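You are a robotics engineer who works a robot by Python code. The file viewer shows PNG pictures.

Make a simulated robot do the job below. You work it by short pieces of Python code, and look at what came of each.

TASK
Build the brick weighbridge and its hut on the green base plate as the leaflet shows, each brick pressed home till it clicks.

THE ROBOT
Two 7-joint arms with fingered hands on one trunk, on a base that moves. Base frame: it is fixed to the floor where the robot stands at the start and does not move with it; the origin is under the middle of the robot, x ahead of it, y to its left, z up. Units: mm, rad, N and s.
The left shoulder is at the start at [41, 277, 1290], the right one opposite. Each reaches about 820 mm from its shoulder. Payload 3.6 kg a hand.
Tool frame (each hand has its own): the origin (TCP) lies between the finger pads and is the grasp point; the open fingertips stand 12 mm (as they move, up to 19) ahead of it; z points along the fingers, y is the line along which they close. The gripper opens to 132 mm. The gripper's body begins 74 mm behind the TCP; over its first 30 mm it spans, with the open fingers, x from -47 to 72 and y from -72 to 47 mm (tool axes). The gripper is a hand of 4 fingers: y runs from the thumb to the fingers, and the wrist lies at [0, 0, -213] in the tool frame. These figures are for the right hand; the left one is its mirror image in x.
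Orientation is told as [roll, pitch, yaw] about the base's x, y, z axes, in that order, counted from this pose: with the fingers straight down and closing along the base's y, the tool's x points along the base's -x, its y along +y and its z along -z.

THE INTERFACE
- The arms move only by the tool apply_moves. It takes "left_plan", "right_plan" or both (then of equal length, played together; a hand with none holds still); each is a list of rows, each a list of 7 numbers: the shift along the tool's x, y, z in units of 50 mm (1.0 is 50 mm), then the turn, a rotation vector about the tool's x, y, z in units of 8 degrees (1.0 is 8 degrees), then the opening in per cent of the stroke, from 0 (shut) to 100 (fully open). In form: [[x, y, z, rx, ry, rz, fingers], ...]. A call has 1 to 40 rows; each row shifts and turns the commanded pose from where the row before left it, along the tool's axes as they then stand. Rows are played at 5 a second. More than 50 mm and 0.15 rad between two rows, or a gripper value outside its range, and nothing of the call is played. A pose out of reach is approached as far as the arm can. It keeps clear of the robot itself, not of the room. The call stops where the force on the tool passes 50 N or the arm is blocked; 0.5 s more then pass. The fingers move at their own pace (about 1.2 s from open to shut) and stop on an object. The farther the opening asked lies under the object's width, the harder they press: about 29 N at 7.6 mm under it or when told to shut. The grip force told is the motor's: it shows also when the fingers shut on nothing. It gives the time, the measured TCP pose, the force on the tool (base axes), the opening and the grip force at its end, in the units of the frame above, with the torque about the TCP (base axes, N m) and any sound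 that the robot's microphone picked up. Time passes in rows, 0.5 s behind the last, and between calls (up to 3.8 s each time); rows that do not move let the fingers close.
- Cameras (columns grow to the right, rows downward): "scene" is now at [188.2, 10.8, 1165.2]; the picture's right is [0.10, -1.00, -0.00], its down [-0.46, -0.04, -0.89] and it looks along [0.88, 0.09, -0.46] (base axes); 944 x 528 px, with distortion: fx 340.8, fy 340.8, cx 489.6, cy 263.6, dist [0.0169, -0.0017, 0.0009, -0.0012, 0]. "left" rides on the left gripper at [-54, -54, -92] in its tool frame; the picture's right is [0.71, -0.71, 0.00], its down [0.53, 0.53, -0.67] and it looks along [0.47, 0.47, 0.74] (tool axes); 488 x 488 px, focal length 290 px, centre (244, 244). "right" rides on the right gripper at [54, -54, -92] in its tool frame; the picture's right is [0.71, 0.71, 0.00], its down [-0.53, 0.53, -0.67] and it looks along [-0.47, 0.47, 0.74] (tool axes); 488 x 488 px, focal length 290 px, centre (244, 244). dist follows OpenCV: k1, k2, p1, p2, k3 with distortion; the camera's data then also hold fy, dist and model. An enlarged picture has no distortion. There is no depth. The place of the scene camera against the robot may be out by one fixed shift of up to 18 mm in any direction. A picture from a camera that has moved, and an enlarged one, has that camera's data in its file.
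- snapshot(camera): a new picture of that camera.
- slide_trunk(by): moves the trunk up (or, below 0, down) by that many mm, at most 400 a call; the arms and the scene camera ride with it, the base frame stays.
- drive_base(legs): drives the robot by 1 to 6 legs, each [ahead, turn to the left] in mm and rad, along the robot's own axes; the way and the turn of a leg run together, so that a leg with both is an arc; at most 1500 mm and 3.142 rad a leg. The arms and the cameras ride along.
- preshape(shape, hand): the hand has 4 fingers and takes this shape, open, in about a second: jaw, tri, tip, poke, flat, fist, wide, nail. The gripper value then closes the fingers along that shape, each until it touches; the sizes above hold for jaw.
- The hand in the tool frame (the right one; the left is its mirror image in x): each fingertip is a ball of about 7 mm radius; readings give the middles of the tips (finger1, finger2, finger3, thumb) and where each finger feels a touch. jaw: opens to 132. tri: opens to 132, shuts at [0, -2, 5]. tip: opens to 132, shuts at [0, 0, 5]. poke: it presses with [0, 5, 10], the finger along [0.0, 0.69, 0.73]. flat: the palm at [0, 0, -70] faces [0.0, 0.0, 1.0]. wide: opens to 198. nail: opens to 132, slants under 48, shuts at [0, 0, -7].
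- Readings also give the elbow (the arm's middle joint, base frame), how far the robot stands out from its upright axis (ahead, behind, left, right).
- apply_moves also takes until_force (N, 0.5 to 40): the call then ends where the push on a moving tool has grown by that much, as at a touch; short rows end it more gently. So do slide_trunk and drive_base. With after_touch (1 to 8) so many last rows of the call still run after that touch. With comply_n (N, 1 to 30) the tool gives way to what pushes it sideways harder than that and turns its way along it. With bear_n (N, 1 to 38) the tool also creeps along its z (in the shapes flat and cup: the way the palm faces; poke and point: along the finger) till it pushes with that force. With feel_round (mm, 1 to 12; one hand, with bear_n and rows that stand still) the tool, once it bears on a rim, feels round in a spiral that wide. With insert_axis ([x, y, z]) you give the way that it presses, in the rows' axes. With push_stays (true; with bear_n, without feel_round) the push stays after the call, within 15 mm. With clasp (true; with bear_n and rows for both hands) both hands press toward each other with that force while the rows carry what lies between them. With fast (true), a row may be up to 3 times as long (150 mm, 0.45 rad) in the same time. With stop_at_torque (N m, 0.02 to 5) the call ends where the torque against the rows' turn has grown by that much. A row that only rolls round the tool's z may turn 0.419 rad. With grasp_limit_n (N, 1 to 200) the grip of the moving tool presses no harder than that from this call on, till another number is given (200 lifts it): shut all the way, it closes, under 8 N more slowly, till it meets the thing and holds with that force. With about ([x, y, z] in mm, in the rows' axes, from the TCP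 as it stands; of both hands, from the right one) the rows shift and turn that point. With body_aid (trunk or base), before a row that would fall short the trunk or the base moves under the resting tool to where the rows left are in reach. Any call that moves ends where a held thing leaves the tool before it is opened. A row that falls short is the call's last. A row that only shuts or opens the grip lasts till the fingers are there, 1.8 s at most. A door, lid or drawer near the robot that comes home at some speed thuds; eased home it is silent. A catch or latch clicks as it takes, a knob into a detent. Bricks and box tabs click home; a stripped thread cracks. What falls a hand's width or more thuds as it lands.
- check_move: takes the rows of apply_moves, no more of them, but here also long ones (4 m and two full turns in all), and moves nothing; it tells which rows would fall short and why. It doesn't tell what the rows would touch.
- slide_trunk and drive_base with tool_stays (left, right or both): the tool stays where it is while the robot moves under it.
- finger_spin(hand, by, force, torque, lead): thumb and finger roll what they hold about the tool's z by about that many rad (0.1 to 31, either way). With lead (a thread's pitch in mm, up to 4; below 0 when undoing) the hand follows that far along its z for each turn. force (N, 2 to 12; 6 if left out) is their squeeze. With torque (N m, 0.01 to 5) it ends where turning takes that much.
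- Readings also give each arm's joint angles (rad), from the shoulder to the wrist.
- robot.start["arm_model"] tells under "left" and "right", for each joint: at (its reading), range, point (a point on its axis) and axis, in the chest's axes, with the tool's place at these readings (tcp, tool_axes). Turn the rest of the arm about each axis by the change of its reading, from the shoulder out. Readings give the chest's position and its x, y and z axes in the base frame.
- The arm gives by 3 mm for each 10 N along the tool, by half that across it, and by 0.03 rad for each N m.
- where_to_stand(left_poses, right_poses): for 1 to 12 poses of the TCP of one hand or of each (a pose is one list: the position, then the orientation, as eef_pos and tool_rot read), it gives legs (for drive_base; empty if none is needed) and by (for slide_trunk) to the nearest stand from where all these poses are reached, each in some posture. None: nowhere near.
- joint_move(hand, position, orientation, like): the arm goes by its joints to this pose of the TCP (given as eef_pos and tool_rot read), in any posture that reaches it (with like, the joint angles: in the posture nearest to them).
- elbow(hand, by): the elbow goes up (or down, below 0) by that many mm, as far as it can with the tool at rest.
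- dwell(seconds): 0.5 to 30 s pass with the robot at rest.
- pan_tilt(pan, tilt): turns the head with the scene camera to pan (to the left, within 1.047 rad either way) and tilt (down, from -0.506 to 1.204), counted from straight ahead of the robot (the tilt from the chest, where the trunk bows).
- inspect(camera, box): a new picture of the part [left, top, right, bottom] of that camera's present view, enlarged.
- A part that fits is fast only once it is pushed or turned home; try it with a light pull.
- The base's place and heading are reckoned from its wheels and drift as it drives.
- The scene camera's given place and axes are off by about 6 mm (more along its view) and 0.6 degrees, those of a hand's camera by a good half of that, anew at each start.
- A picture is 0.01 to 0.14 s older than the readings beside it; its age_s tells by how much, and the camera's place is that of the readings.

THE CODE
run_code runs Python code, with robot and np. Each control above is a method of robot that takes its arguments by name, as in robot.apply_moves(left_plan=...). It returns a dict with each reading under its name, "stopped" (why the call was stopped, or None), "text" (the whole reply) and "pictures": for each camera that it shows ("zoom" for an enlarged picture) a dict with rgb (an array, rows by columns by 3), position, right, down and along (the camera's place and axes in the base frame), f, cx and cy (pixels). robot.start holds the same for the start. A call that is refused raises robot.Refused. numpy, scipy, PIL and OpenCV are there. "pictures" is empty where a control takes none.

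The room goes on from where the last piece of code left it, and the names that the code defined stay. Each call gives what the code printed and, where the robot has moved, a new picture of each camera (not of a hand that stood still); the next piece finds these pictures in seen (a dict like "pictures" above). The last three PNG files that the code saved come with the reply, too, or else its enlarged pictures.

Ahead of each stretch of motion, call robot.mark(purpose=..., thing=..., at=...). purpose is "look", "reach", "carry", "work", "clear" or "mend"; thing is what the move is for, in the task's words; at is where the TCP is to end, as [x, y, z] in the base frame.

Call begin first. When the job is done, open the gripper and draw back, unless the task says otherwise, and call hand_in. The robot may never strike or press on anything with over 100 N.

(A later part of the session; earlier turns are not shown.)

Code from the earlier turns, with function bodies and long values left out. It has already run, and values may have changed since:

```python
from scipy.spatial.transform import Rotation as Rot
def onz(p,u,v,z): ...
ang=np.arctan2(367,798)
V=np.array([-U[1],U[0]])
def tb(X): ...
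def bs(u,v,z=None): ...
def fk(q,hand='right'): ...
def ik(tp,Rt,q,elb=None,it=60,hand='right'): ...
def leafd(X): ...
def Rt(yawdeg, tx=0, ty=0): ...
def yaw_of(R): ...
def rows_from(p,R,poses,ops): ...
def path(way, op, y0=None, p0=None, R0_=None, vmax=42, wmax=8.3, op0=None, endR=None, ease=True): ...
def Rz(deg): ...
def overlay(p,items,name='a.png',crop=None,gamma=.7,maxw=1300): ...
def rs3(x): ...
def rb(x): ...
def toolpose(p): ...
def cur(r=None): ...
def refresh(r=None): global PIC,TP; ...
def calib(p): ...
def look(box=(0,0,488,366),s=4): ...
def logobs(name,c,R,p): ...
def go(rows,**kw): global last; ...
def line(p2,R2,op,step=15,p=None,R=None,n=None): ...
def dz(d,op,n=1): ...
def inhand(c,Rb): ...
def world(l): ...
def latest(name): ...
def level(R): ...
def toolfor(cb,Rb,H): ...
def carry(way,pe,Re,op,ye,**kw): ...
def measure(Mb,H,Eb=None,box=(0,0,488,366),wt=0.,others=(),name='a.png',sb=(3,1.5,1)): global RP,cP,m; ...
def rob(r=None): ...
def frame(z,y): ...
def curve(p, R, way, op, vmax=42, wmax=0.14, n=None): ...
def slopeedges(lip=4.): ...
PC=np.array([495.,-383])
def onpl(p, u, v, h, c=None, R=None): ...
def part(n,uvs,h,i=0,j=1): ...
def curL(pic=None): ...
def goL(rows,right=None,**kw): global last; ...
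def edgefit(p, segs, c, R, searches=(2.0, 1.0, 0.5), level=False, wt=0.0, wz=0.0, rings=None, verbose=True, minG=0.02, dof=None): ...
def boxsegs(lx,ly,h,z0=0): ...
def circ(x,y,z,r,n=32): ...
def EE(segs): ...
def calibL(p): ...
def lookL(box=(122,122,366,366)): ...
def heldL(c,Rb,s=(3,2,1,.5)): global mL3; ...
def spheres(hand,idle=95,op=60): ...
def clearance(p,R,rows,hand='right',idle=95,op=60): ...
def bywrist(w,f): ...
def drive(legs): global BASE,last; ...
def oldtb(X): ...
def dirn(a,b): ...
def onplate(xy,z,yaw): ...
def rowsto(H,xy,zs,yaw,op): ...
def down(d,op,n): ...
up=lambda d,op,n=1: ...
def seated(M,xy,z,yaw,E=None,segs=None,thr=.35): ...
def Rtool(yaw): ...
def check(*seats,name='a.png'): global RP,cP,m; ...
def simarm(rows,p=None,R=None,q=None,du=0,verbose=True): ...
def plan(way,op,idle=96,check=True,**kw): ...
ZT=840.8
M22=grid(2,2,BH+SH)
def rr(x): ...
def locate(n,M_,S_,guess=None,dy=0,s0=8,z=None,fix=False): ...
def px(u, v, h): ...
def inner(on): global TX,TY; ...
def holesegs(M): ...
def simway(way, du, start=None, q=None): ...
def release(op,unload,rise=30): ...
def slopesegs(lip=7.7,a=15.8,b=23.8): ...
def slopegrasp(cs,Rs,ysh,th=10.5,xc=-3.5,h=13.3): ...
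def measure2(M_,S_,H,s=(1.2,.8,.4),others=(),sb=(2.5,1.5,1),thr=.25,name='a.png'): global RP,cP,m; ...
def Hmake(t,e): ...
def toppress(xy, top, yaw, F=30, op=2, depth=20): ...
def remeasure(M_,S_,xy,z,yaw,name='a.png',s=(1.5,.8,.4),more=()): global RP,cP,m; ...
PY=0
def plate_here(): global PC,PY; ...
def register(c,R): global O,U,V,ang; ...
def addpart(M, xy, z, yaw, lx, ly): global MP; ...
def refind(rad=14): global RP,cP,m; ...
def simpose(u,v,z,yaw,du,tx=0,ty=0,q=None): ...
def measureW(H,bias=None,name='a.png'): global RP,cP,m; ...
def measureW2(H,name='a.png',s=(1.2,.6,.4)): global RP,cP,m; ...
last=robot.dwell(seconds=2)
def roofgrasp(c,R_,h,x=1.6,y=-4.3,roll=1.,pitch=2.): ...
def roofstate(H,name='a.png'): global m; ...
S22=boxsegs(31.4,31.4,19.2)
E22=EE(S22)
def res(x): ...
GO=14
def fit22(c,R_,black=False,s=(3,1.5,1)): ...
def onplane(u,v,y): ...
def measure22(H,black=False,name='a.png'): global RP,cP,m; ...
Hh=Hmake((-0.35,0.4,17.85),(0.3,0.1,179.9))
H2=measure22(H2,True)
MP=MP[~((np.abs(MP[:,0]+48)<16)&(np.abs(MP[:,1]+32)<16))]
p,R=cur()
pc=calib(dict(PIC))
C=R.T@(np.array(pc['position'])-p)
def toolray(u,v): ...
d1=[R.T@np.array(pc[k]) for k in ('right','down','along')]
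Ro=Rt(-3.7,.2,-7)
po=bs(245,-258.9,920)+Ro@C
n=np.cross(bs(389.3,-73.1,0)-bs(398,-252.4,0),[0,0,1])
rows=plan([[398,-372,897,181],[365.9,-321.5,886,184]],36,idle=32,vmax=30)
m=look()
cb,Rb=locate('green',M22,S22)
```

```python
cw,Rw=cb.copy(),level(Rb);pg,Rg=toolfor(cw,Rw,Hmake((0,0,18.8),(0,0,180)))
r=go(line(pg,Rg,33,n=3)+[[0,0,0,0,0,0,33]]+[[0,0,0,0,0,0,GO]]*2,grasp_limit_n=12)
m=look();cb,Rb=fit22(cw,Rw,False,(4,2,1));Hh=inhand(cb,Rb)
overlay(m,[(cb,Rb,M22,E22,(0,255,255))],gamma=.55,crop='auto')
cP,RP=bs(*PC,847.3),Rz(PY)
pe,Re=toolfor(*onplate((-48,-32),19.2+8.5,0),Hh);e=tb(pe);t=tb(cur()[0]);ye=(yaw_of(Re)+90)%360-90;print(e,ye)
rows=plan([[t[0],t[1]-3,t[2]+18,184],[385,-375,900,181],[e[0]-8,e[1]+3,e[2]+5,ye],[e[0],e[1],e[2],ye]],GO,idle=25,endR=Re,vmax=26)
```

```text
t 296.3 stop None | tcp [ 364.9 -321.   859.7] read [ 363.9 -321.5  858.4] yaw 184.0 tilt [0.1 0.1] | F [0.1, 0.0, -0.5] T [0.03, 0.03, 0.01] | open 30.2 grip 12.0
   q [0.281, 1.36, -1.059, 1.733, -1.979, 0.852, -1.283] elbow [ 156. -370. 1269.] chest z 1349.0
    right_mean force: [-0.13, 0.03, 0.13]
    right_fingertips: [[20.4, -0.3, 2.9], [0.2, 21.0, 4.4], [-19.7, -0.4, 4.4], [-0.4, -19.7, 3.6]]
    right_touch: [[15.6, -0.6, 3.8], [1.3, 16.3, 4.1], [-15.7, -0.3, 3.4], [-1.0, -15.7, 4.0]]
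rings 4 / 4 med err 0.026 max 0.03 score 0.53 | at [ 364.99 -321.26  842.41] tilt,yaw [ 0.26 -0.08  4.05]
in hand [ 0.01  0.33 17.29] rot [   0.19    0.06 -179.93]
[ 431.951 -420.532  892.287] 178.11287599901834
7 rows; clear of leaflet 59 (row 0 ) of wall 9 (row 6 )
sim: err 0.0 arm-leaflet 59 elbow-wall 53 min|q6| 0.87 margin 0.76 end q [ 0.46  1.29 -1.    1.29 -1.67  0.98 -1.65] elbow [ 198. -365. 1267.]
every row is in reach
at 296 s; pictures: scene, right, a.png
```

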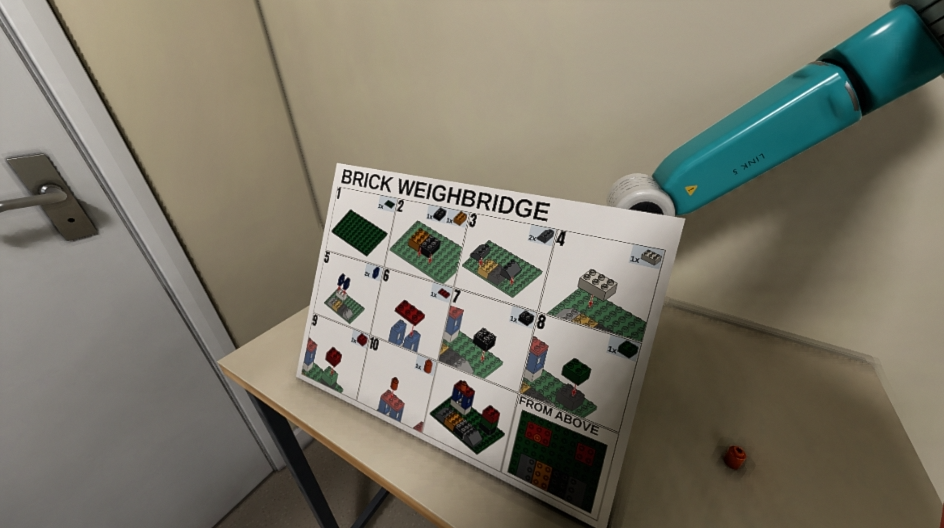

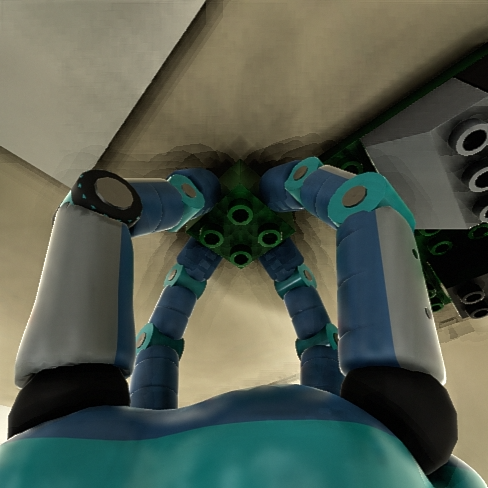

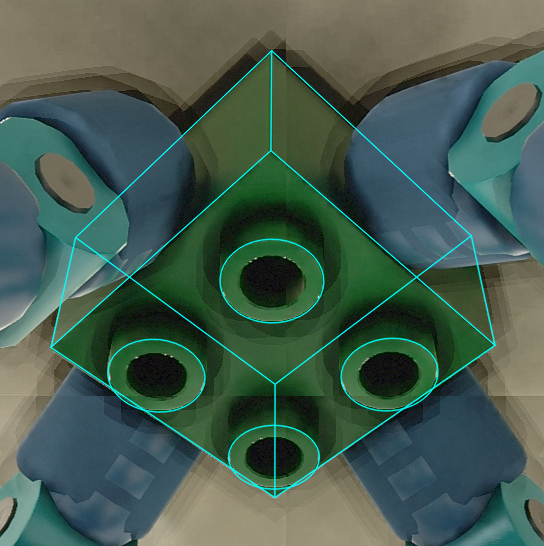

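```python
robot.mark(purpose='carry',thing='green 2x2 brick',at=[float(x) for x in toolfor(*onplate((-48,-32),19.2,0),Hh)[0]])
def softend(way,pe,Re,op,**kw):
    rows1,_=path(way,op,endR=Re,**kw);p,R=cur()
    for w in rows1: p=p+R@np.array(w[:3])*50;R=R@Rot.from_rotvec(np.radians(np.array(w[3:6])*8)).as_matrix()
    return rows1+rows_from(p,R,[(pe+(p-pe)*.35,Re),(pe,Re)],[op]*2)
r=go(softend([[t[0],t[1]-3,t[2]+18,184],[385,-375,900,181],[e[0]-6,e[1]+2,e[2]+5,ye]],pe,Re,GO,vmax=26))
H2=measure22(Hh)
```

```text
t 298.4 stop None | tcp [ 432.2 -419.1  891.2] read [ 430.  -420.2  889.9] yaw 178.4 tilt [-0.2 -0. ] | F [0.1, 0.1, -0.2] T [0.0, 0.02, 0.05] | open 30.1 grip 12.2
   q [0.45, 1.29, -0.997, 1.3, -1.672, 0.981, -1.646] elbow [ 199. -366. 1266.] chest z 1349.0
    right_fingertips: [[20.4, -0.3, 2.9], [0.2, 21.0, 4.4], [-19.7, -0.4, 4.4], [-0.4, -19.7, 3.6]]
    right_touch: [[15.9, 0.0, 3.9], [0.4, 16.3, 3.9], [-15.7, -0.1, 4.2], [-0.4, -16.0, 3.9]]
rings 25 / 58 med err 0.053 max 0.26 score 0.57 | at [ 480.38 -390.08  847.75] tilt,yaw [ 0.02  0.11 -1.93]
rings 4 / 4 med err 0.036 max 0.05 score 0.51 | at [ 432.4  -419.25  873.97] tilt,yaw [ 0.34 -0.06 -1.76]
rings: on plate [-47.02 -30.76  26.15] rot [ 0.32 -0.17  0.16]
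edges 202 / 321 med 0.068 | at [ 431.87 -419.75  873.57] tilt,yaw [ 0.1   0.39 -1.61]
in hand [-0.34  0.55 17.58] rot [   0.34    0.36 -179.98]
on plate [-47.53 -31.27  25.75] rot [0.08 0.29 0.32]
at 298 s; pictures: scene, right, a.png
```

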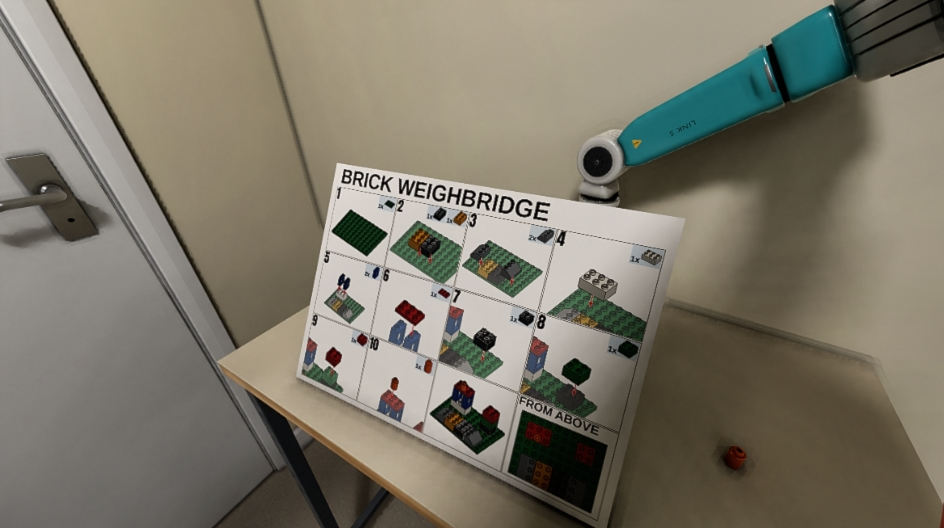

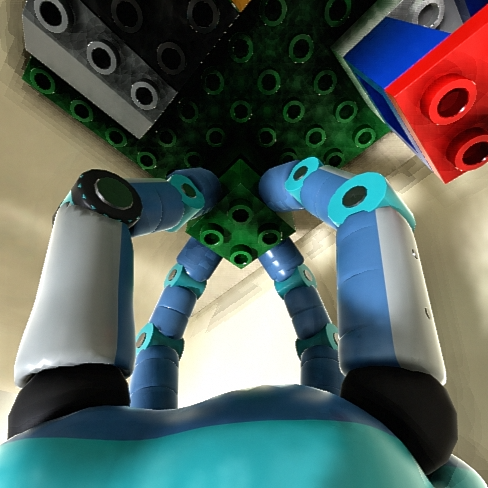

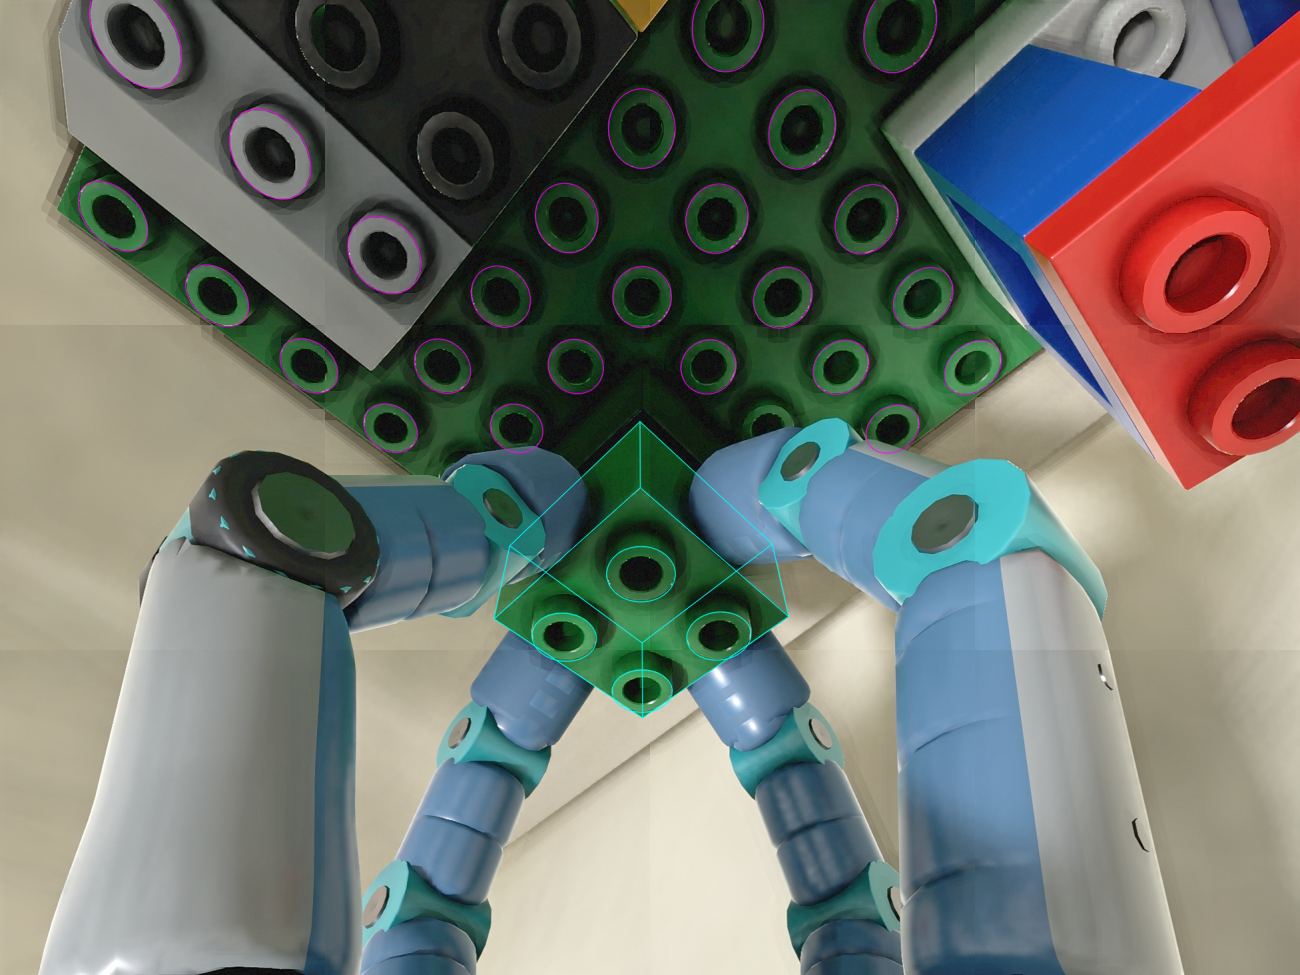

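```python
Hh=Hmake((-0.05,0.3,17.3),(0.3,0.1,180.05))
r=go(rowsto(Hh,(-47.95,-31.95),19.2+np.array([6.5,6,5.4,4.6,3.8,3,2.2,1.4,.6,-.2,-1]),0,GO),until_force=3.5)
H2=measure22(Hh)
```

```text
t 300.8 stop stopped in row 9 (right hand): the force on the tool changed by as much as was asked; the commanded pose now lies on the row's line, as far along as the tool got | tcp [ 431.3 -420.1  887.7] read [ 430.8 -420.9  887.3] yaw 178.0 tilt [-0.3 -0.1] | F [-0.2, 1.7, 1.7] T [0.0, 0.0, 0.08] | open 30.3 grip 12.3
   q [0.449, 1.281, -0.997, 1.286, -1.672, 0.976, -1.644] elbow [ 197. -365. 1262.] chest z 1349.0
    right_fingertips: [[20.4, -0.3, 2.9], [0.2, 21.0, 4.4], [-18.7, -0.8, 3.9], [-0.4, -19.7, 3.6]]
    right_touch: [[16.5, -0.7, 4.4], [0.1, 16.0, 3.6], [-15.2, 0.1, 4.1], [-0.2, -16.9, 4.5]]
    stopped in row 9 (right hand): the force on the tool changed by as much as was asked; the commanded pose now lies on the row's line, as far along as the tool got
rings 25 / 58 med err 0.063 max 0.26 score 0.55 | at [ 480.2  -390.09  847.74] tilt,yaw [-0.05  0.25 -1.89]
rings 4 / 4 med err 0.028 max 0.04 score 0.51 | at [ 431.48 -420.11  870.66] tilt,yaw [ 0.23  0.11 -2.16]
rings: on plate [-47.8  -31.63  22.69] rot [ 0.28 -0.14 -0.26]
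edges 209 / 321 med 0.062 | at [ 430.96 -420.69  870.28] tilt,yaw [-0.27  0.5  -2.04]
in hand [-0.34  0.53 17.39] rot [  0.03   0.42 179.96]
on plate [-48.3  -32.23  22.31] rot [-0.22  0.25 -0.15]
at 301 s; pictures: scene, right, a.png
```

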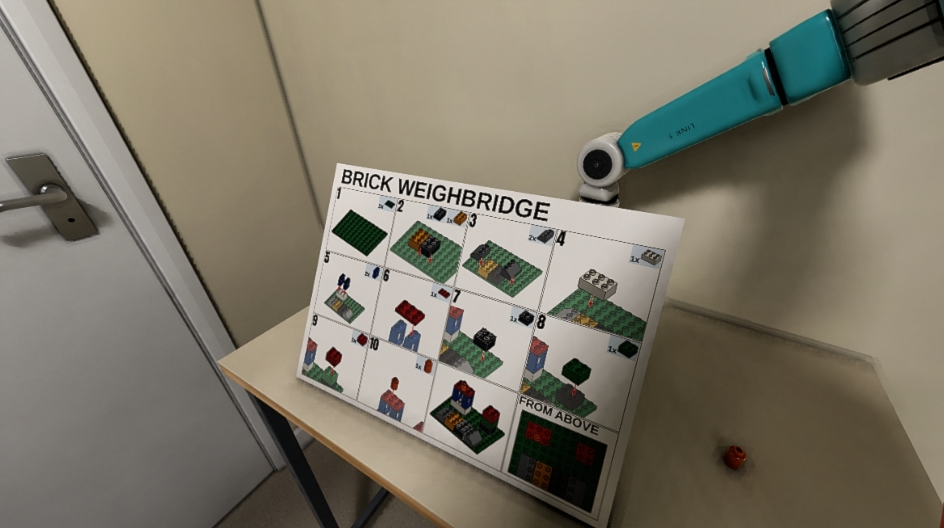

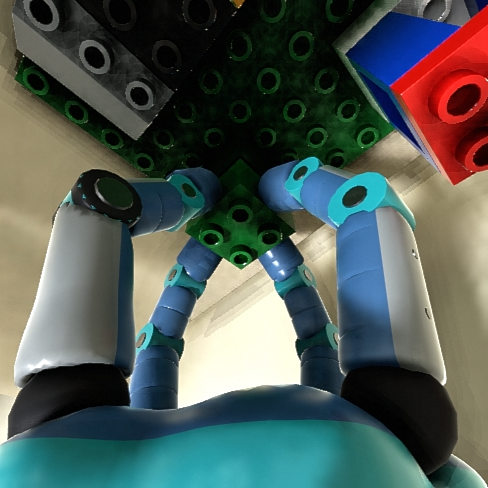

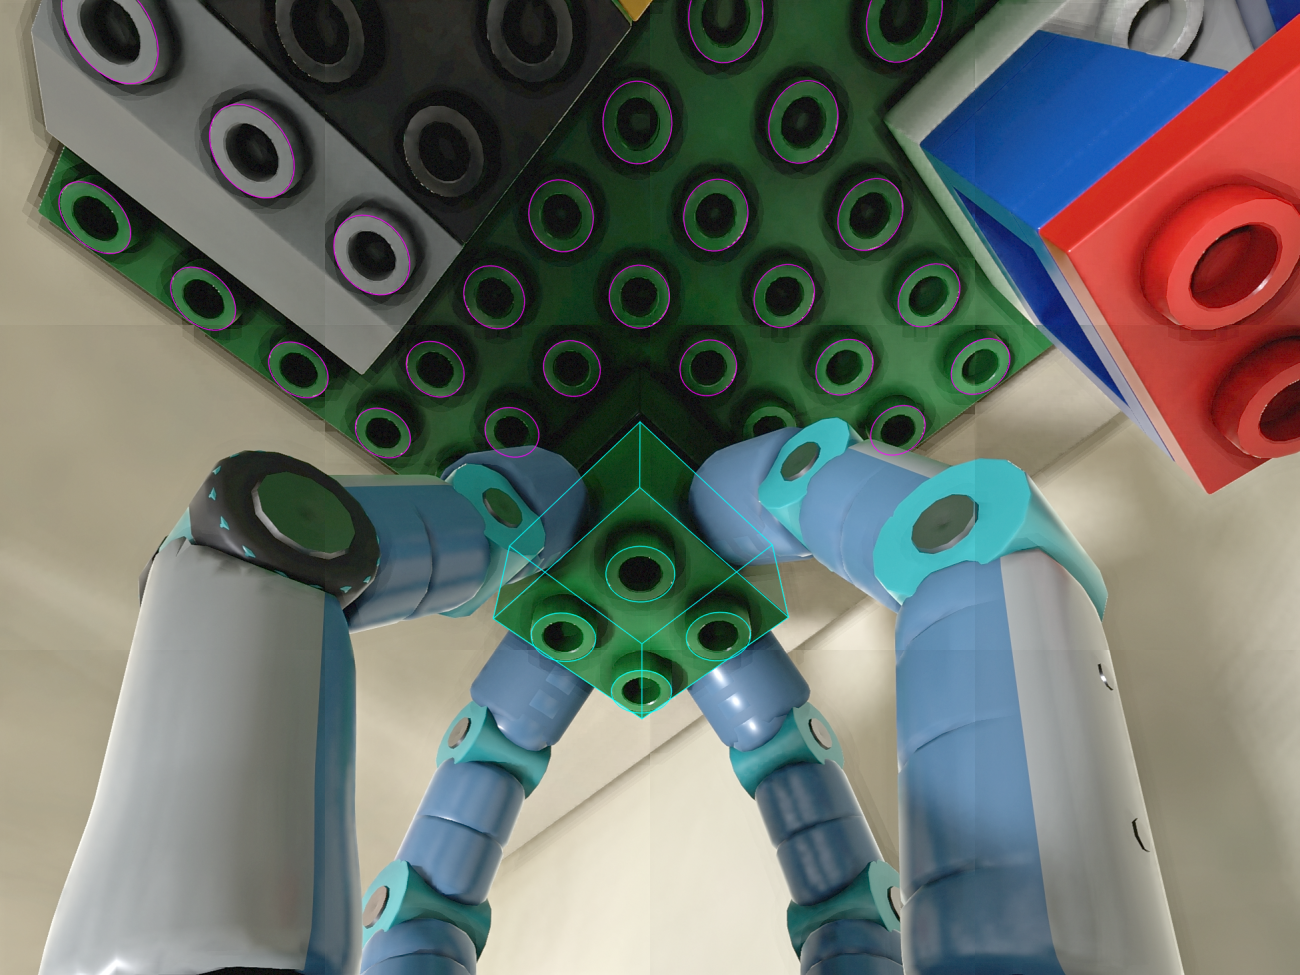

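```python
robot.mark(purpose='work',thing='green 2x2 brick (press home)',at=[float(x) for x in toolfor(*onplate((-48,-32),19.2,0),Hh)[0]])
r=go(down(13,GO,11),until_force=22,grasp_limit_n=21)
H2=measure22(H2)
for du in (150,180,210,240):
    for yaw,tx,ty in ((124.5,0,0),(214.5,0,0),(124.5,0,-6),(124.5,5,-5)):
        R_=Rt(yaw,tx,ty);print(du,yaw,np.round(Rz(0).T@-R_[:,2],2),simpose(788,-217.7,860,yaw,du,tx,ty),end=' | ');clearance(bs(788,-217.7,860),R_,[[0]*7],'right',32,48)
```

```text
t 303.3 stop None | tcp [ 430.6 -421.   882. ] read [ 430.3 -421.6  882.1] yaw 177.7 tilt [-0.4  0.2] | F [-2.8, -0.4, 19.2] T [0.02, 0.05, 0.01] | open 31.3 grip 20.7
   q [0.449, 1.262, -0.998, 1.26, -1.676, 0.969, -1.655] elbow [ 199. -363. 1261.] chest z 1349.7
    right_fingertips: [[18.8, -0.2, 3.1], [0.4, 19.1, 3.9], [-18.7, -0.8, 3.9], [0.4, -19.5, 4.4]]
    right_touch: [[15.4, -0.5, 3.6], [0.2, 16.0, 4.0], [-15.9, 0.1, 4.1], [-0.1, -16.3, 4.2]]
    heard: click
rings 25 / 58 med err 0.082 max 0.31 score 0.56 | at [ 479.37 -391.03  847.02] tilt,yaw [-0.07  0.12 -2.01]
rings 4 / 4 med err 0.024 max 0.04 score 0.52 | at [ 430.52 -421.1   866.48] tilt,yaw [ 0.14 -0.09 -2.27]
rings: on plate [-47.8  -31.79  19.31] rot [ 0.21 -0.21 -0.25]
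edges 203 / 321 med 0.064 | at [ 430.03 -421.55  866.12] tilt,yaw [-0.11  0.29 -2.2 ]
in hand [-0.58  0.49 15.92] rot [   0.34    0.48 -179.92]
on plate [-48.28 -32.26  18.96] rot [-0.04  0.17 -0.19]
150 124.5 [0. 0. 1.] err   0.0 leaf  -18 elbwall  191 q [ 0.87  0.55 -1.06  0.79 -1.96  1.17 -0.42] | clear of leaflet 20 (row 0 ) of wall 218 (row 0 )
150 214.5 [0. 0. 1.] err   0.0 leaf  -17 elbwall  188 q [ 0.9   0.57 -1.16  0.79 -1.88  1.13 -1.98] | clear of leaflet 20 (row 0 ) of wall 216 (row 0 )
150 124.5 [ 0.06 -0.09  0.99] err   0.0 leaf  -11 elbwall  210 q [ 0.92  0.49 -1.04  0.58 -1.83  1.2  -0.6 ] | clear of leaflet 40 (row 0 ) of wall 200 (row 0 )
150 124.5 [-0.02 -0.12  0.99] err   0.0 leaf    1 elbwall  184 q [ 0.85  0.57 -1.03  0.75 -1.82  1.13 -0.54] | clear of leaflet 33 (row 0 ) of wall 193 (row 0 )
180 124.5 [0. 0. 1.] err   0.0 leaf   -8 elbwall  156 q [ 0.79  0.65 -1.06  1.03 -2.01  1.2  -0.29] | clear of leaflet 20 (row 0 ) of wall 218 (row 0 )
180 214.5 [0. 0. 1.] err   0.0 leaf   -7 elbwall  153 q [ 0.84  0.68 -1.17  1.03 -1.92  1.14 -1.84] | clear of leaflet 20 (row 0 ) of wall 216 (row 0 )
180 124.5 [ 0.06 -0.09  0.99] err   0.0 leaf    3 elbwall  165 q [ 0.82  0.62 -1.05  0.9  -1.87  1.22 -0.43] | clear of leaflet 40 (row 0 ) of wall 200 (row 0 )
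180 124.5 [-0.02 -0.12  0.99] err   0.0 leaf   12 elbwall  148 q [ 0.77  0.68 -1.03  1.   -1.87  1.14 -0.41] | clear of leaflet 33 (row 0 ) of wall 193 (row 0 )
210 124.5 [0. 0. 1.] err   0.0 leaf   -3 elbwall  130 q [ 0.72  0.73 -1.05  1.22 -2.05  1.21 -0.2 ] | clear of leaflet 20 (row 0 ) of wall 218 (row 0 )
210 214.5 [0. 0. 1.] err   0.0 leaf   -2 elbwall  126 q [ 0.79  0.76 -1.18  1.22 -1.97  1.15 -1.73] | clear of leaflet 20 (row 0 ) of wall 216 (row 0 )
210 124.5 [ 0.06 -0.09  0.99] err   0.0 leaf   12 elbwall  135 q [ 0.75  0.71 -1.05  1.11 -1.91  1.22 -0.32] | clear of leaflet 40 (row 0 ) of wall 200 (row 0 )
210 124.5 [-0.02 -0.12  0.99] err   0.0 leaf   17 elbwall  122 q [ 0.7   0.76 -1.03  1.19 -1.91  1.14 -0.31] | clear of leaflet 33 (row 0 ) of wall 193 (row 0 )
240 124.5 [0. 0. 1.] err   0.0 leaf    0 elbwall  109 q [ 0.66  0.79 -1.05  1.37 -2.09  1.22 -0.11] | clear of leaflet 20 (row 0 ) of wall 218 (row 0 )
240 214.5 [0. 0. 1.] err   0.0 leaf    1 elbwall  104 q [ 0.73  0.83 -1.19  1.37 -2.01  1.15 -1.64] | clear of leaflet 20 (row 0 ) of wall 216 (row 0 )
240 124.5 [ 0.06 -0.09  0.99] err   0.0 leaf   18 elbwall  111 q [ 0.68  0.78 -1.04  1.28 -1.94  1.22 -0.23] | clear of leaflet 40 (row 0 ) of wall 200 (row 0 )
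240 124.5 [-0.02 -0.12  0.99] err   0.0 leaf   20 elbwall  100 q [ 0.64  0.83 -1.03  1.35 -1.96  1.13 -0.22] | clear of leaflet 33 (row 0 ) of wall 193 (row 0 )
at 303 s; pictures: scene, right, left, a.png
```

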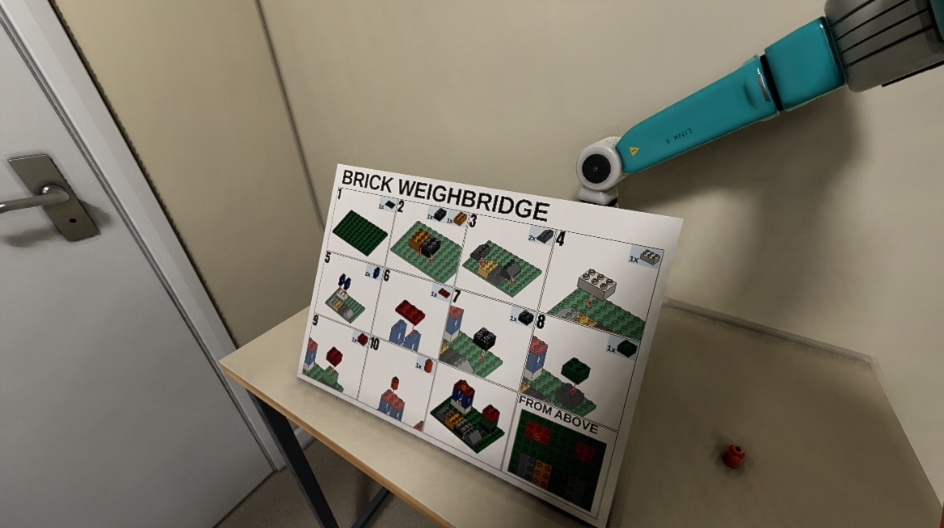

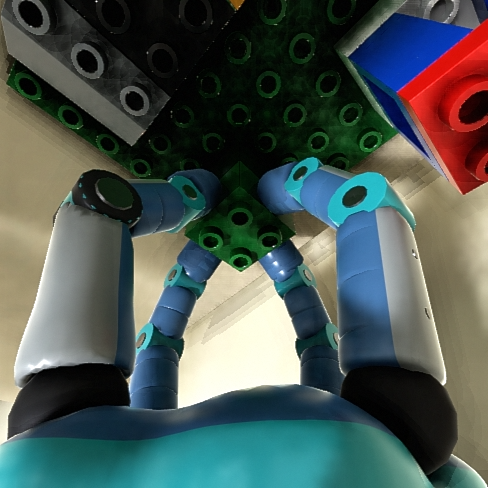

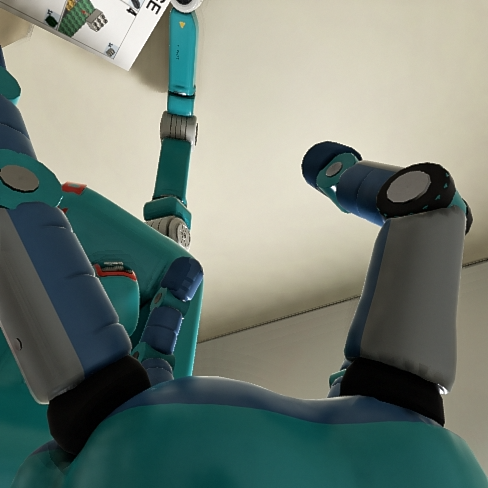

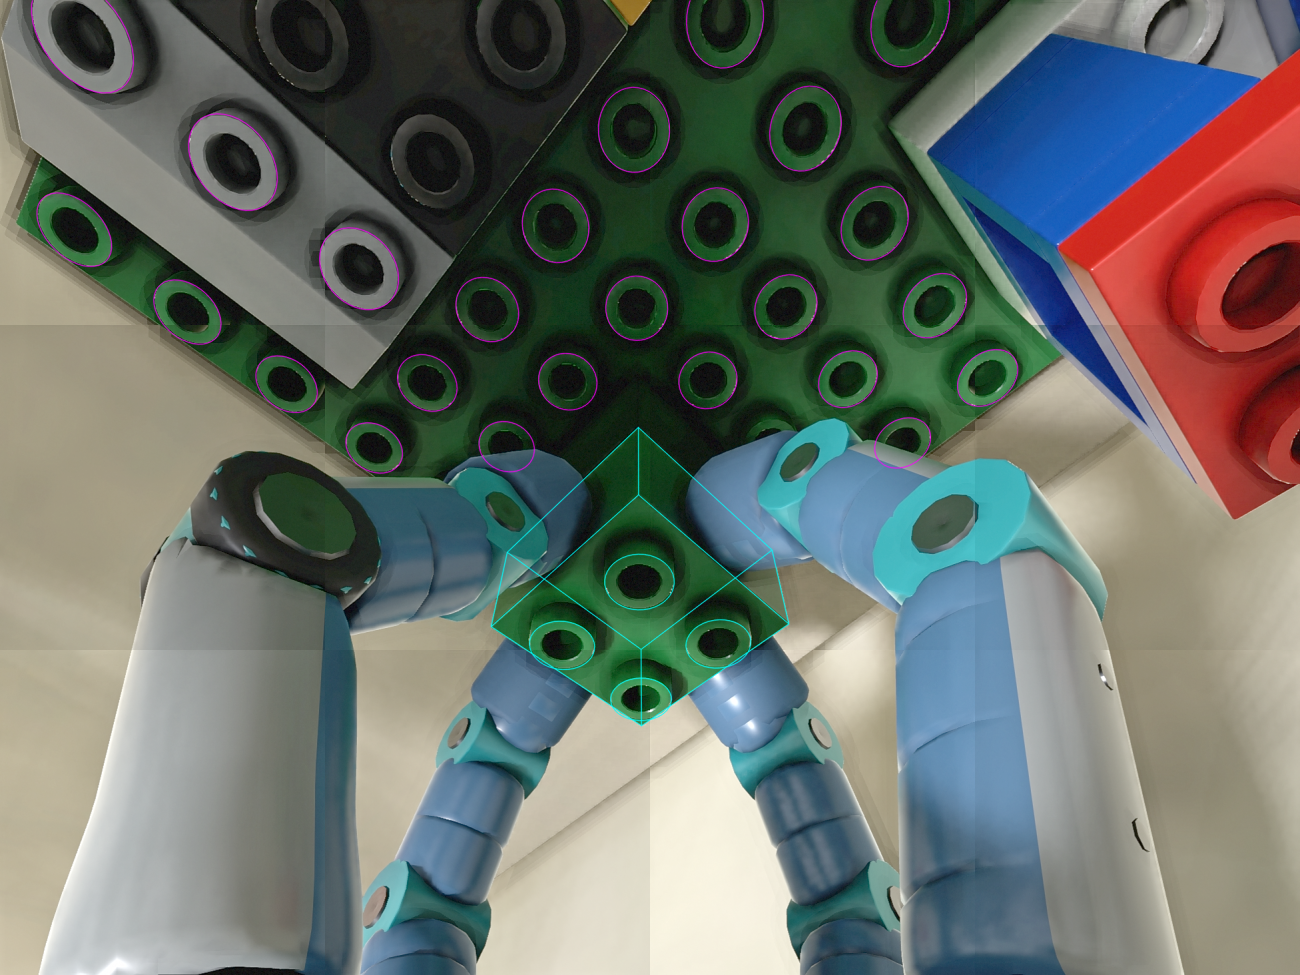

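```python
robot.mark(purpose='clear',thing='green 2x2 brick',at=[float(x) for x in cur()[0]+[0,0,30]])
r=release(29,8,rise=28)
m=look();refind(7);plate_here();it=seated(M22,(-48,-32),19.2,0,E22)
def Rlean(yaw,az,th):
    # hand at this yaw, its wrist leaning th degrees toward the table-frame direction az
    a=ang+np.radians(az);return Rot.from_rotvec(np.radians(th)*np.array([-np.sin(a),np.cos(a),0])).as_matrix()@Rt(yaw)
def txy(yaw,R_): return np.degrees(Rot.from_matrix(Rt(yaw).T@R_).as_rotvec())[:2]
for du in (150,180,210):
    for az,th in ((-90,10),(-90,14),(-100,14),(-90,17)):
        R_=Rlean(34.5,az,th);print(du,az,th,simpose(788,-217.7,859,34.5,du,*txy(34.5,R_)),end=' | ');clearance(bs(788,-217.7,859),R_,[[0]*7],'right',32,48)
```

```text
t 305.4 stop None | tcp [ 431.4 -420.3  908.4] read [ 430.3 -420.6  907.7] yaw 178.0 tilt [-0.4 -0.1] | F [-0.1, 0.3, -0.4] T [0.0, 0.0, 0.03] | open 36.6 grip 0.1
   q [0.454, 1.335, -0.984, 1.353, -1.66, 1.002, -1.62] elbow [ 192. -370. 1281.] chest z 1348.3
    right_fingertips: [[25.1, -0.1, 5.6], [-0.1, 25.0, 6.0], [-25.2, 0.0, 5.2], [-0.4, -25.2, 5.2]]
1.131995439529419 (np.int64(0), np.int64(0))
rings 26 / 58 med err 0.071 max 0.22 score 0.6 | at [ 479.95 -390.56  846.4 ] tilt,yaw [-0.01  0.28 -1.93]
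plate at [ 480.  -390.6] -1.93
  seat (-48, -32) rings 4 off [ 0.07  0.19 -0.08] rot [ 0.37 -0.26 -0.17]
150 -90 10 err   0.0 leaf    4 elbwall  191 q [ 0.84  0.53 -0.91  0.67 -1.85  1.19  0.94] | clear of leaflet 45 (row 0 ) of wall 154 (row 0 )
150 -90 14 err   0.0 leaf    8 elbwall  195 q [ 0.85  0.52 -0.89  0.59 -1.76  1.19  0.83] | clear of leaflet 57 (row 0 ) of wall 148 (row 0 )
150 -100 14 err   0.0 leaf   13 elbwall  181 q [ 0.82  0.56 -0.89  0.7  -1.77  1.15  0.89] | clear of leaflet 52 (row 0 ) of wall 149 (row 0 )
150 -90 17 err   0.0 leaf    9 elbwall  202 q [ 0.87  0.5  -0.87  0.5  -1.7   1.2   0.74] | clear of leaflet 67 (row 0 ) of wall 145 (row 0 )
180 -90 10 err   0.0 leaf   19 elbwall  154 q [ 0.74  0.64 -0.9   0.95 -1.89  1.21  1.08] | clear of leaflet 45 (row 0 ) of wall 154 (row 0 )
180 -90 14 err   0.0 leaf   27 elbwall  154 q [ 0.74  0.64 -0.89  0.9  -1.81  1.2   0.99] | clear of leaflet 57 (row 0 ) of wall 148 (row 0 )
180 -100 14 err   0.0 leaf   29 elbwall  146 q [ 0.72  0.67 -0.89  0.96 -1.82  1.15  1.02] | clear of leaflet 52 (row 0 ) of wall 149 (row 0 )
180 -90 17 err   0.0 leaf   31 elbwall  155 q [ 0.74  0.63 -0.88  0.85 -1.74  1.2   0.93] | clear of leaflet 67 (row 0 ) of wall 145 (row 0 )
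210 -90 10 err   0.0 leaf   27 elbwall  127 q [ 0.66  0.72 -0.9   1.15 -1.93  1.21  1.18] | clear of leaflet 45 (row 0 ) of wall 154 (row 0 )
210 -90 14 err   0.0 leaf   38 elbwall  126 q [ 0.66  0.72 -0.88  1.1  -1.84  1.19  1.1 ] | clear of leaflet 57 (row 0 ) of wall 148 (row 0 )
210 -100 14 err   0.0 leaf   38 elbwall  120 q [ 0.63  0.75 -0.89  1.16 -1.85  1.15  1.12] | clear of leaflet 52 (row 0 ) of wall 149 (row 0 )
210 -90 17 err   0.0 leaf   45 elbwall  126 q [ 0.65  0.72 -0.87  1.07 -1.77  1.19  1.04] | clear of leaflet 67 (row 0 ) of wall 145 (row 0 )
at 305 s; pictures: scene, right, left, 1640_zoom.png, 1641_zoom.png, 1642_zoom.png
```

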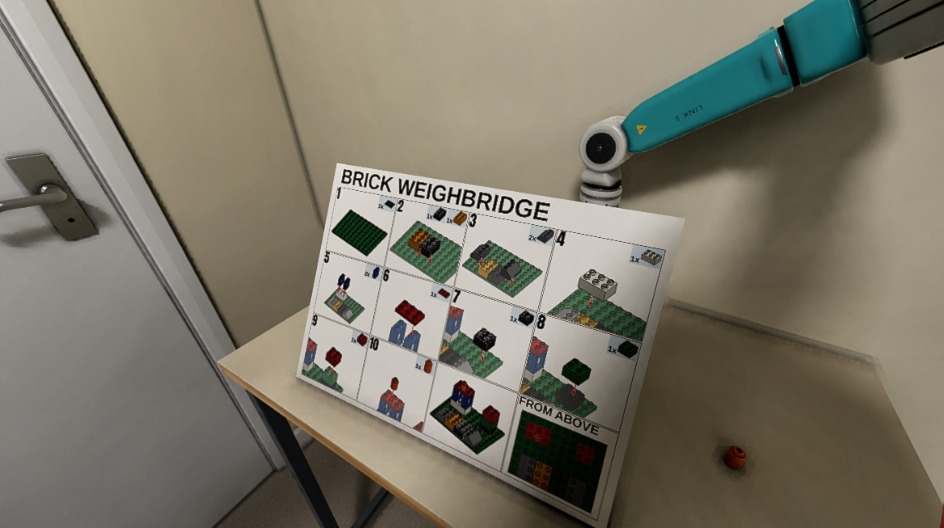

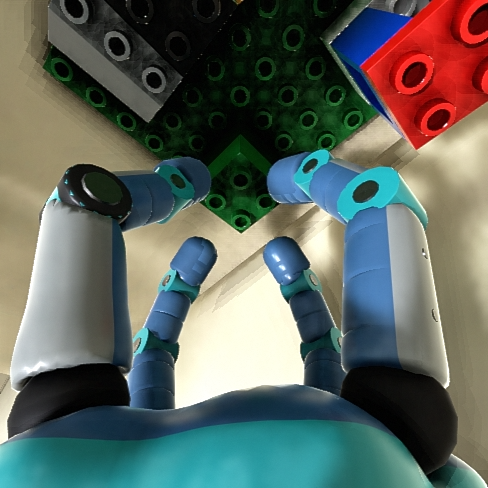

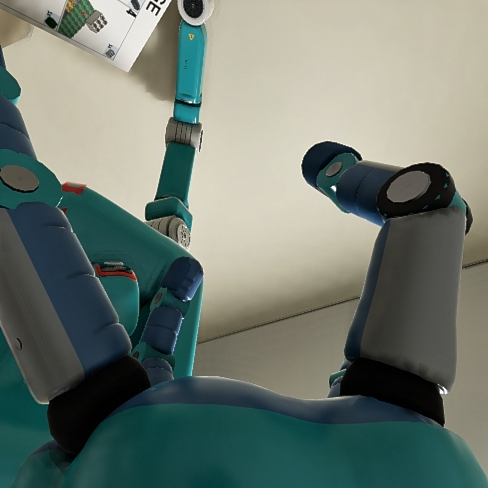

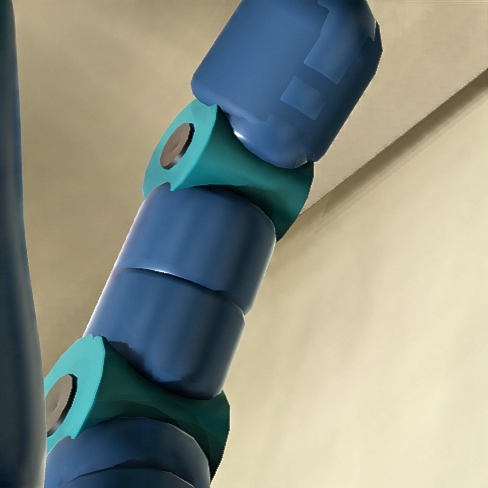

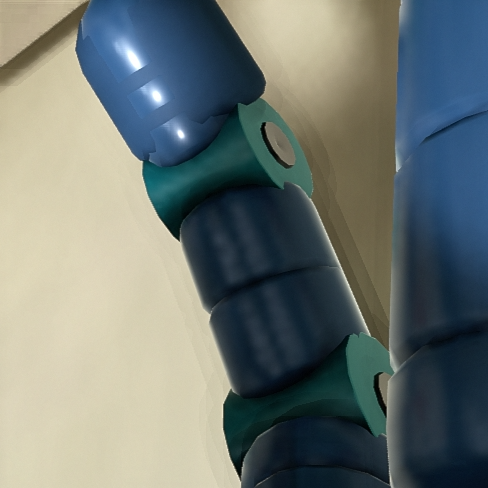

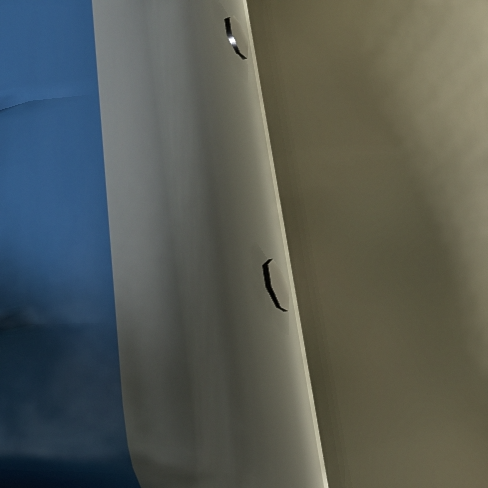

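```python
def simq(u,v,z,R_,du,q):
    o_,Rb_=rob();c=np.array(last['chest position'])+Rb_[:,0]*du;Rc=np.array(last['chest axes']).T
    q,e=ik(Rc.T@(bs(u,v,z)-c),Rc.T@R_,np.array(q,float),it=80)
    Pw=np.array([tb(x) for x in fk(q)[2]@Rc.T+c]);seg=np.vstack([np.linspace(Pw[1],Pw[3],8),np.linspace(Pw[3],Pw[5],12)]);d=leafd(seg)
    return f'err {e:4.1f} leaf {d.min()-50:4.0f} at {np.round(seg[d.argmin()])} elbow {np.round(Pw[3])} q {np.round(q,2)}'
for du in (150,190):
  for q3 in (-.9,-1.3,-1.7):
    for th in (6,12):
        print(du,th,simq(788,-217.7,859,Rlean(34.5,-90,th),du,[.75+(-q3-.9)*.4,.65+(-q3-.9)*.2,q3,.95,-1.85+(-q3-.9)*.8,1.15,1.0]))
```

```text
150 6 err  0.0 leaf   -3 at [ 692. -240. 1114.] elbow [ 523. -241. 1188.] q [ 0.85  0.55 -0.96  0.74 -1.91  1.19  1.03]
150 12 err  0.0 leaf    6 at [ 645. -248. 1133.] elbow [ 526. -237. 1188.] q [ 0.85  0.53 -0.9   0.63 -1.8   1.19  0.89]
150 6 err  0.0 leaf    1 at [ 719. -242. 1110.] elbow [ 536. -248. 1213.] q [ 0.95  0.6  -1.31  0.74 -1.6   1.06  1.06]
150 12 err  0.0 leaf   12 at [ 673. -253. 1131.] elbow [ 536. -243. 1208.] q [ 0.94  0.58 -1.24  0.64 -1.49  1.08  0.9 ]
150 6 err  0.0 leaf    1 at [ 723. -241. 1116.] elbow [ 551. -245. 1237.] q [ 1.07  0.61 -1.66  0.74 -1.28  0.93  1.04]
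150 12 err  0.0 leaf   14 at [ 700. -255. 1125.] elbow [ 547. -243. 1227.] q [ 1.03  0.59 -1.58  0.64 -1.17  0.98  0.87]
190 6 err  0.0 leaf   12 at [ 716. -252. 1101.] elbow [ 524. -286. 1181.] q [ 0.73  0.68 -0.97  1.06 -1.95  1.2   1.2 ]
190 12 err  0.0 leaf   27 at [ 691. -271. 1108.] elbow [ 522. -286. 1178.] q [ 0.72  0.68 -0.91  1.   -1.85  1.19  1.08]
190 6 err  0.0 leaf   12 at [ 744. -250. 1098.] elbow [ 547. -296. 1221.] q [ 0.9   0.75 -1.35  1.07 -1.67  1.01  1.25]
190 12 err  0.0 leaf   30 at [ 721. -271. 1107.] elbow [ 541. -297. 1214.] q [ 0.87  0.75 -1.28  1.   -1.56  1.02  1.1 ]
190 6 err  0.0 leaf   11 at [ 749. -249. 1105.] elbow [ 573. -290. 1258.] q [ 1.08  0.76 -1.74  1.07 -1.37  0.83  1.24]
190 12 err  0.0 leaf   29 at [ 747. -268. 1100.] elbow [ 564. -295. 1247.] q [ 1.03  0.77 -1.65  1.   -1.26  0.85  1.07]
at 305 s; pictures: none, as the robot has not moved
```

```python
robot.mark(purpose='reach',thing='red 2x2 brick',at=[float(x) for x in bs(788,-217.7,ZT+18)])
rows=plan([[436,-400,938,168],[505,-335,948,110]],36,idle=32)
r=go(rows)
drive([[190,0]])
```

```text
10 rows; clear of leaflet 87 (row 9 ) of wall 14 (row 0 )
sim: err 0.0 arm-leaflet 93 elbow-wall 56 min|q6| 1.03 margin 0.79 end q [ 0.61  1.22 -0.95  1.48 -1.8   1.21 -0.16] elbow [ 237. -357. 1268.]
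every row is in reach
t 307.8 stop None | tcp [ 506.1 -336.5  949.7] read [ 504.9 -336.1  949.4] yaw 110.0 tilt [-0.  -0.3] | F [0.9, 0.7, -0.6] T [-0.01, 0.02, 0.0] | open 46.7 grip 0.0
   q [0.607, 1.223, -0.942, 1.487, -1.789, 1.215, -0.169] elbow [ 237. -357. 1270.] chest z 1348.3
    right_fingertips: [[29.9, 0.0, 4.6], [0.2, 30.1, 4.9], [-30.4, -0.1, 5.1], [-0.4, -30.2, 4.7]]
t 309.7 stop None robot at [358. 183.] -10.2 tcp [ 694. -369.  948.] open 46.7 0.1 elbow [ 423. -391. 1273.]
at 310 s; pictures: scene, right, left
```

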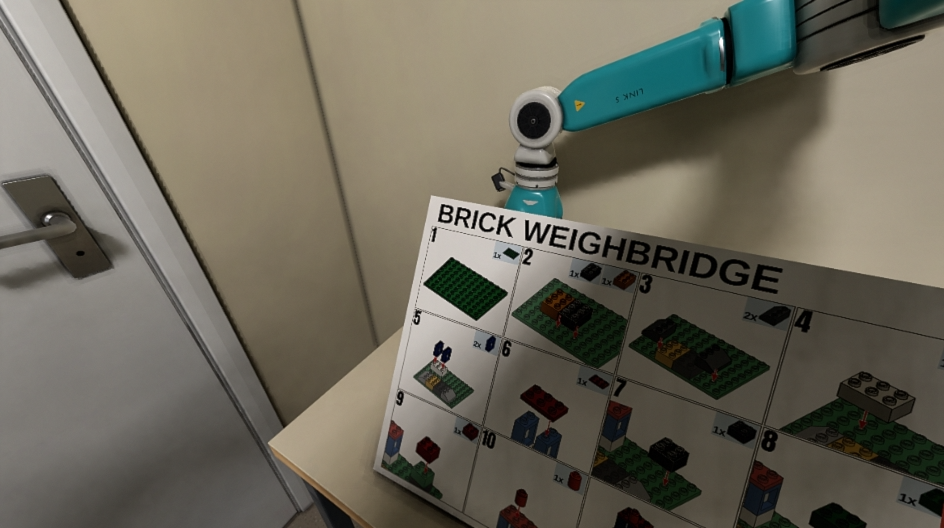

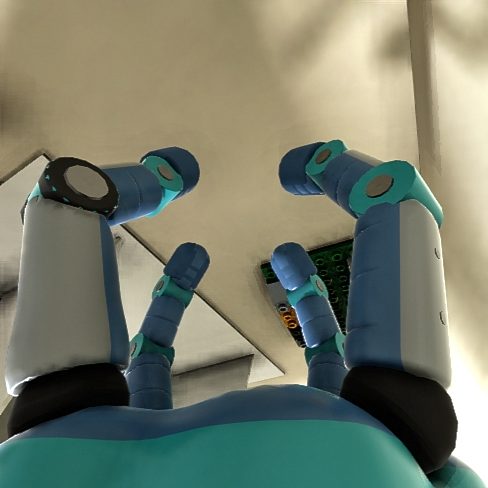

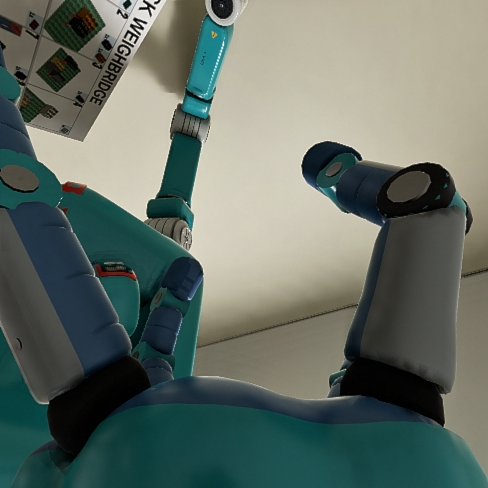

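```python
print(np.round(px(43,153,3),1),np.round(px(260,264,6),1),np.round(px(252,355,3),1))
Rg=Rlean(34.5,-90,13);pg=bs(788,-217.7,841.3+13)-5*Rg[:,2];ph=pg-32*Rg[:,2]+np.r_[-V*10,0];h=tb(ph);print(h)
rows=plan([[770,-315,925,62],[h[0],h[1],h[2],34.5]],38,idle=33,endR=Rg,vmax=30)
```

```text
[ 737.2 -233.7] [ 570.2 -330.8] [ 399.8 -247.7]
[ 788.    -236.023  890.352]
11 rows; clear of leaflet 61 (row 10 ) of wall 48 (row 2 )
sim: err 0.0 arm-leaflet 48 elbow-wall 42 min|q6| 1.24 margin 0.66 end q [ 0.73  0.76 -0.9   1.07 -1.79  1.24  1.08] elbow [ 516. -307. 1195.]
every row is in reach
at 310 s; pictures: scene
```

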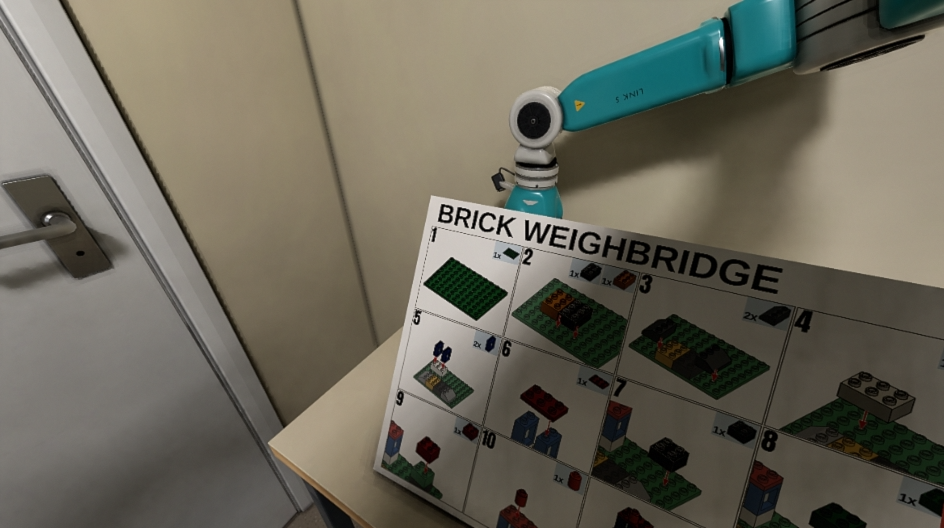

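```python
r=go(rows)
m=look();cb,Rb=locate('red',M22,S22,s0=10);H=inhand(cb,Rb)
overlay(m,[(cb,Rb,M22,E22,(0,255,255))],gamma=.6)
```

```text
t 312.3 stop None | tcp [ 787.1 -234.1  891.2] read [ 787.3 -234.   889.4] yaw 33.8 tilt [-10.8  -7.6] | F [-0.4, 0.5, 0.1] T [-0.03, -0.03, 0.02] | open 49.6 grip 0.1
   q [0.728, 0.771, -0.909, 1.096, -1.778, 1.23, 1.087] elbow [ 513. -309. 1197.] chest z 1349.4
    right_fingertips: [[32.4, 0.2, 5.0], [0.2, 32.0, 5.9], [-31.7, 0.0, 5.2], [-0.7, -31.5, 4.9]]
edges 137 / 225 med 0.071 | at [ 787.93 -216.03  841.37] tilt,yaw [ 0.01 -0.01 34.55]
    red rings 4
in hand [-4.04  4.75 52.67] rot [-10.81   7.6   -0.65]
at 312 s; pictures: scene, right, left, a.png
```

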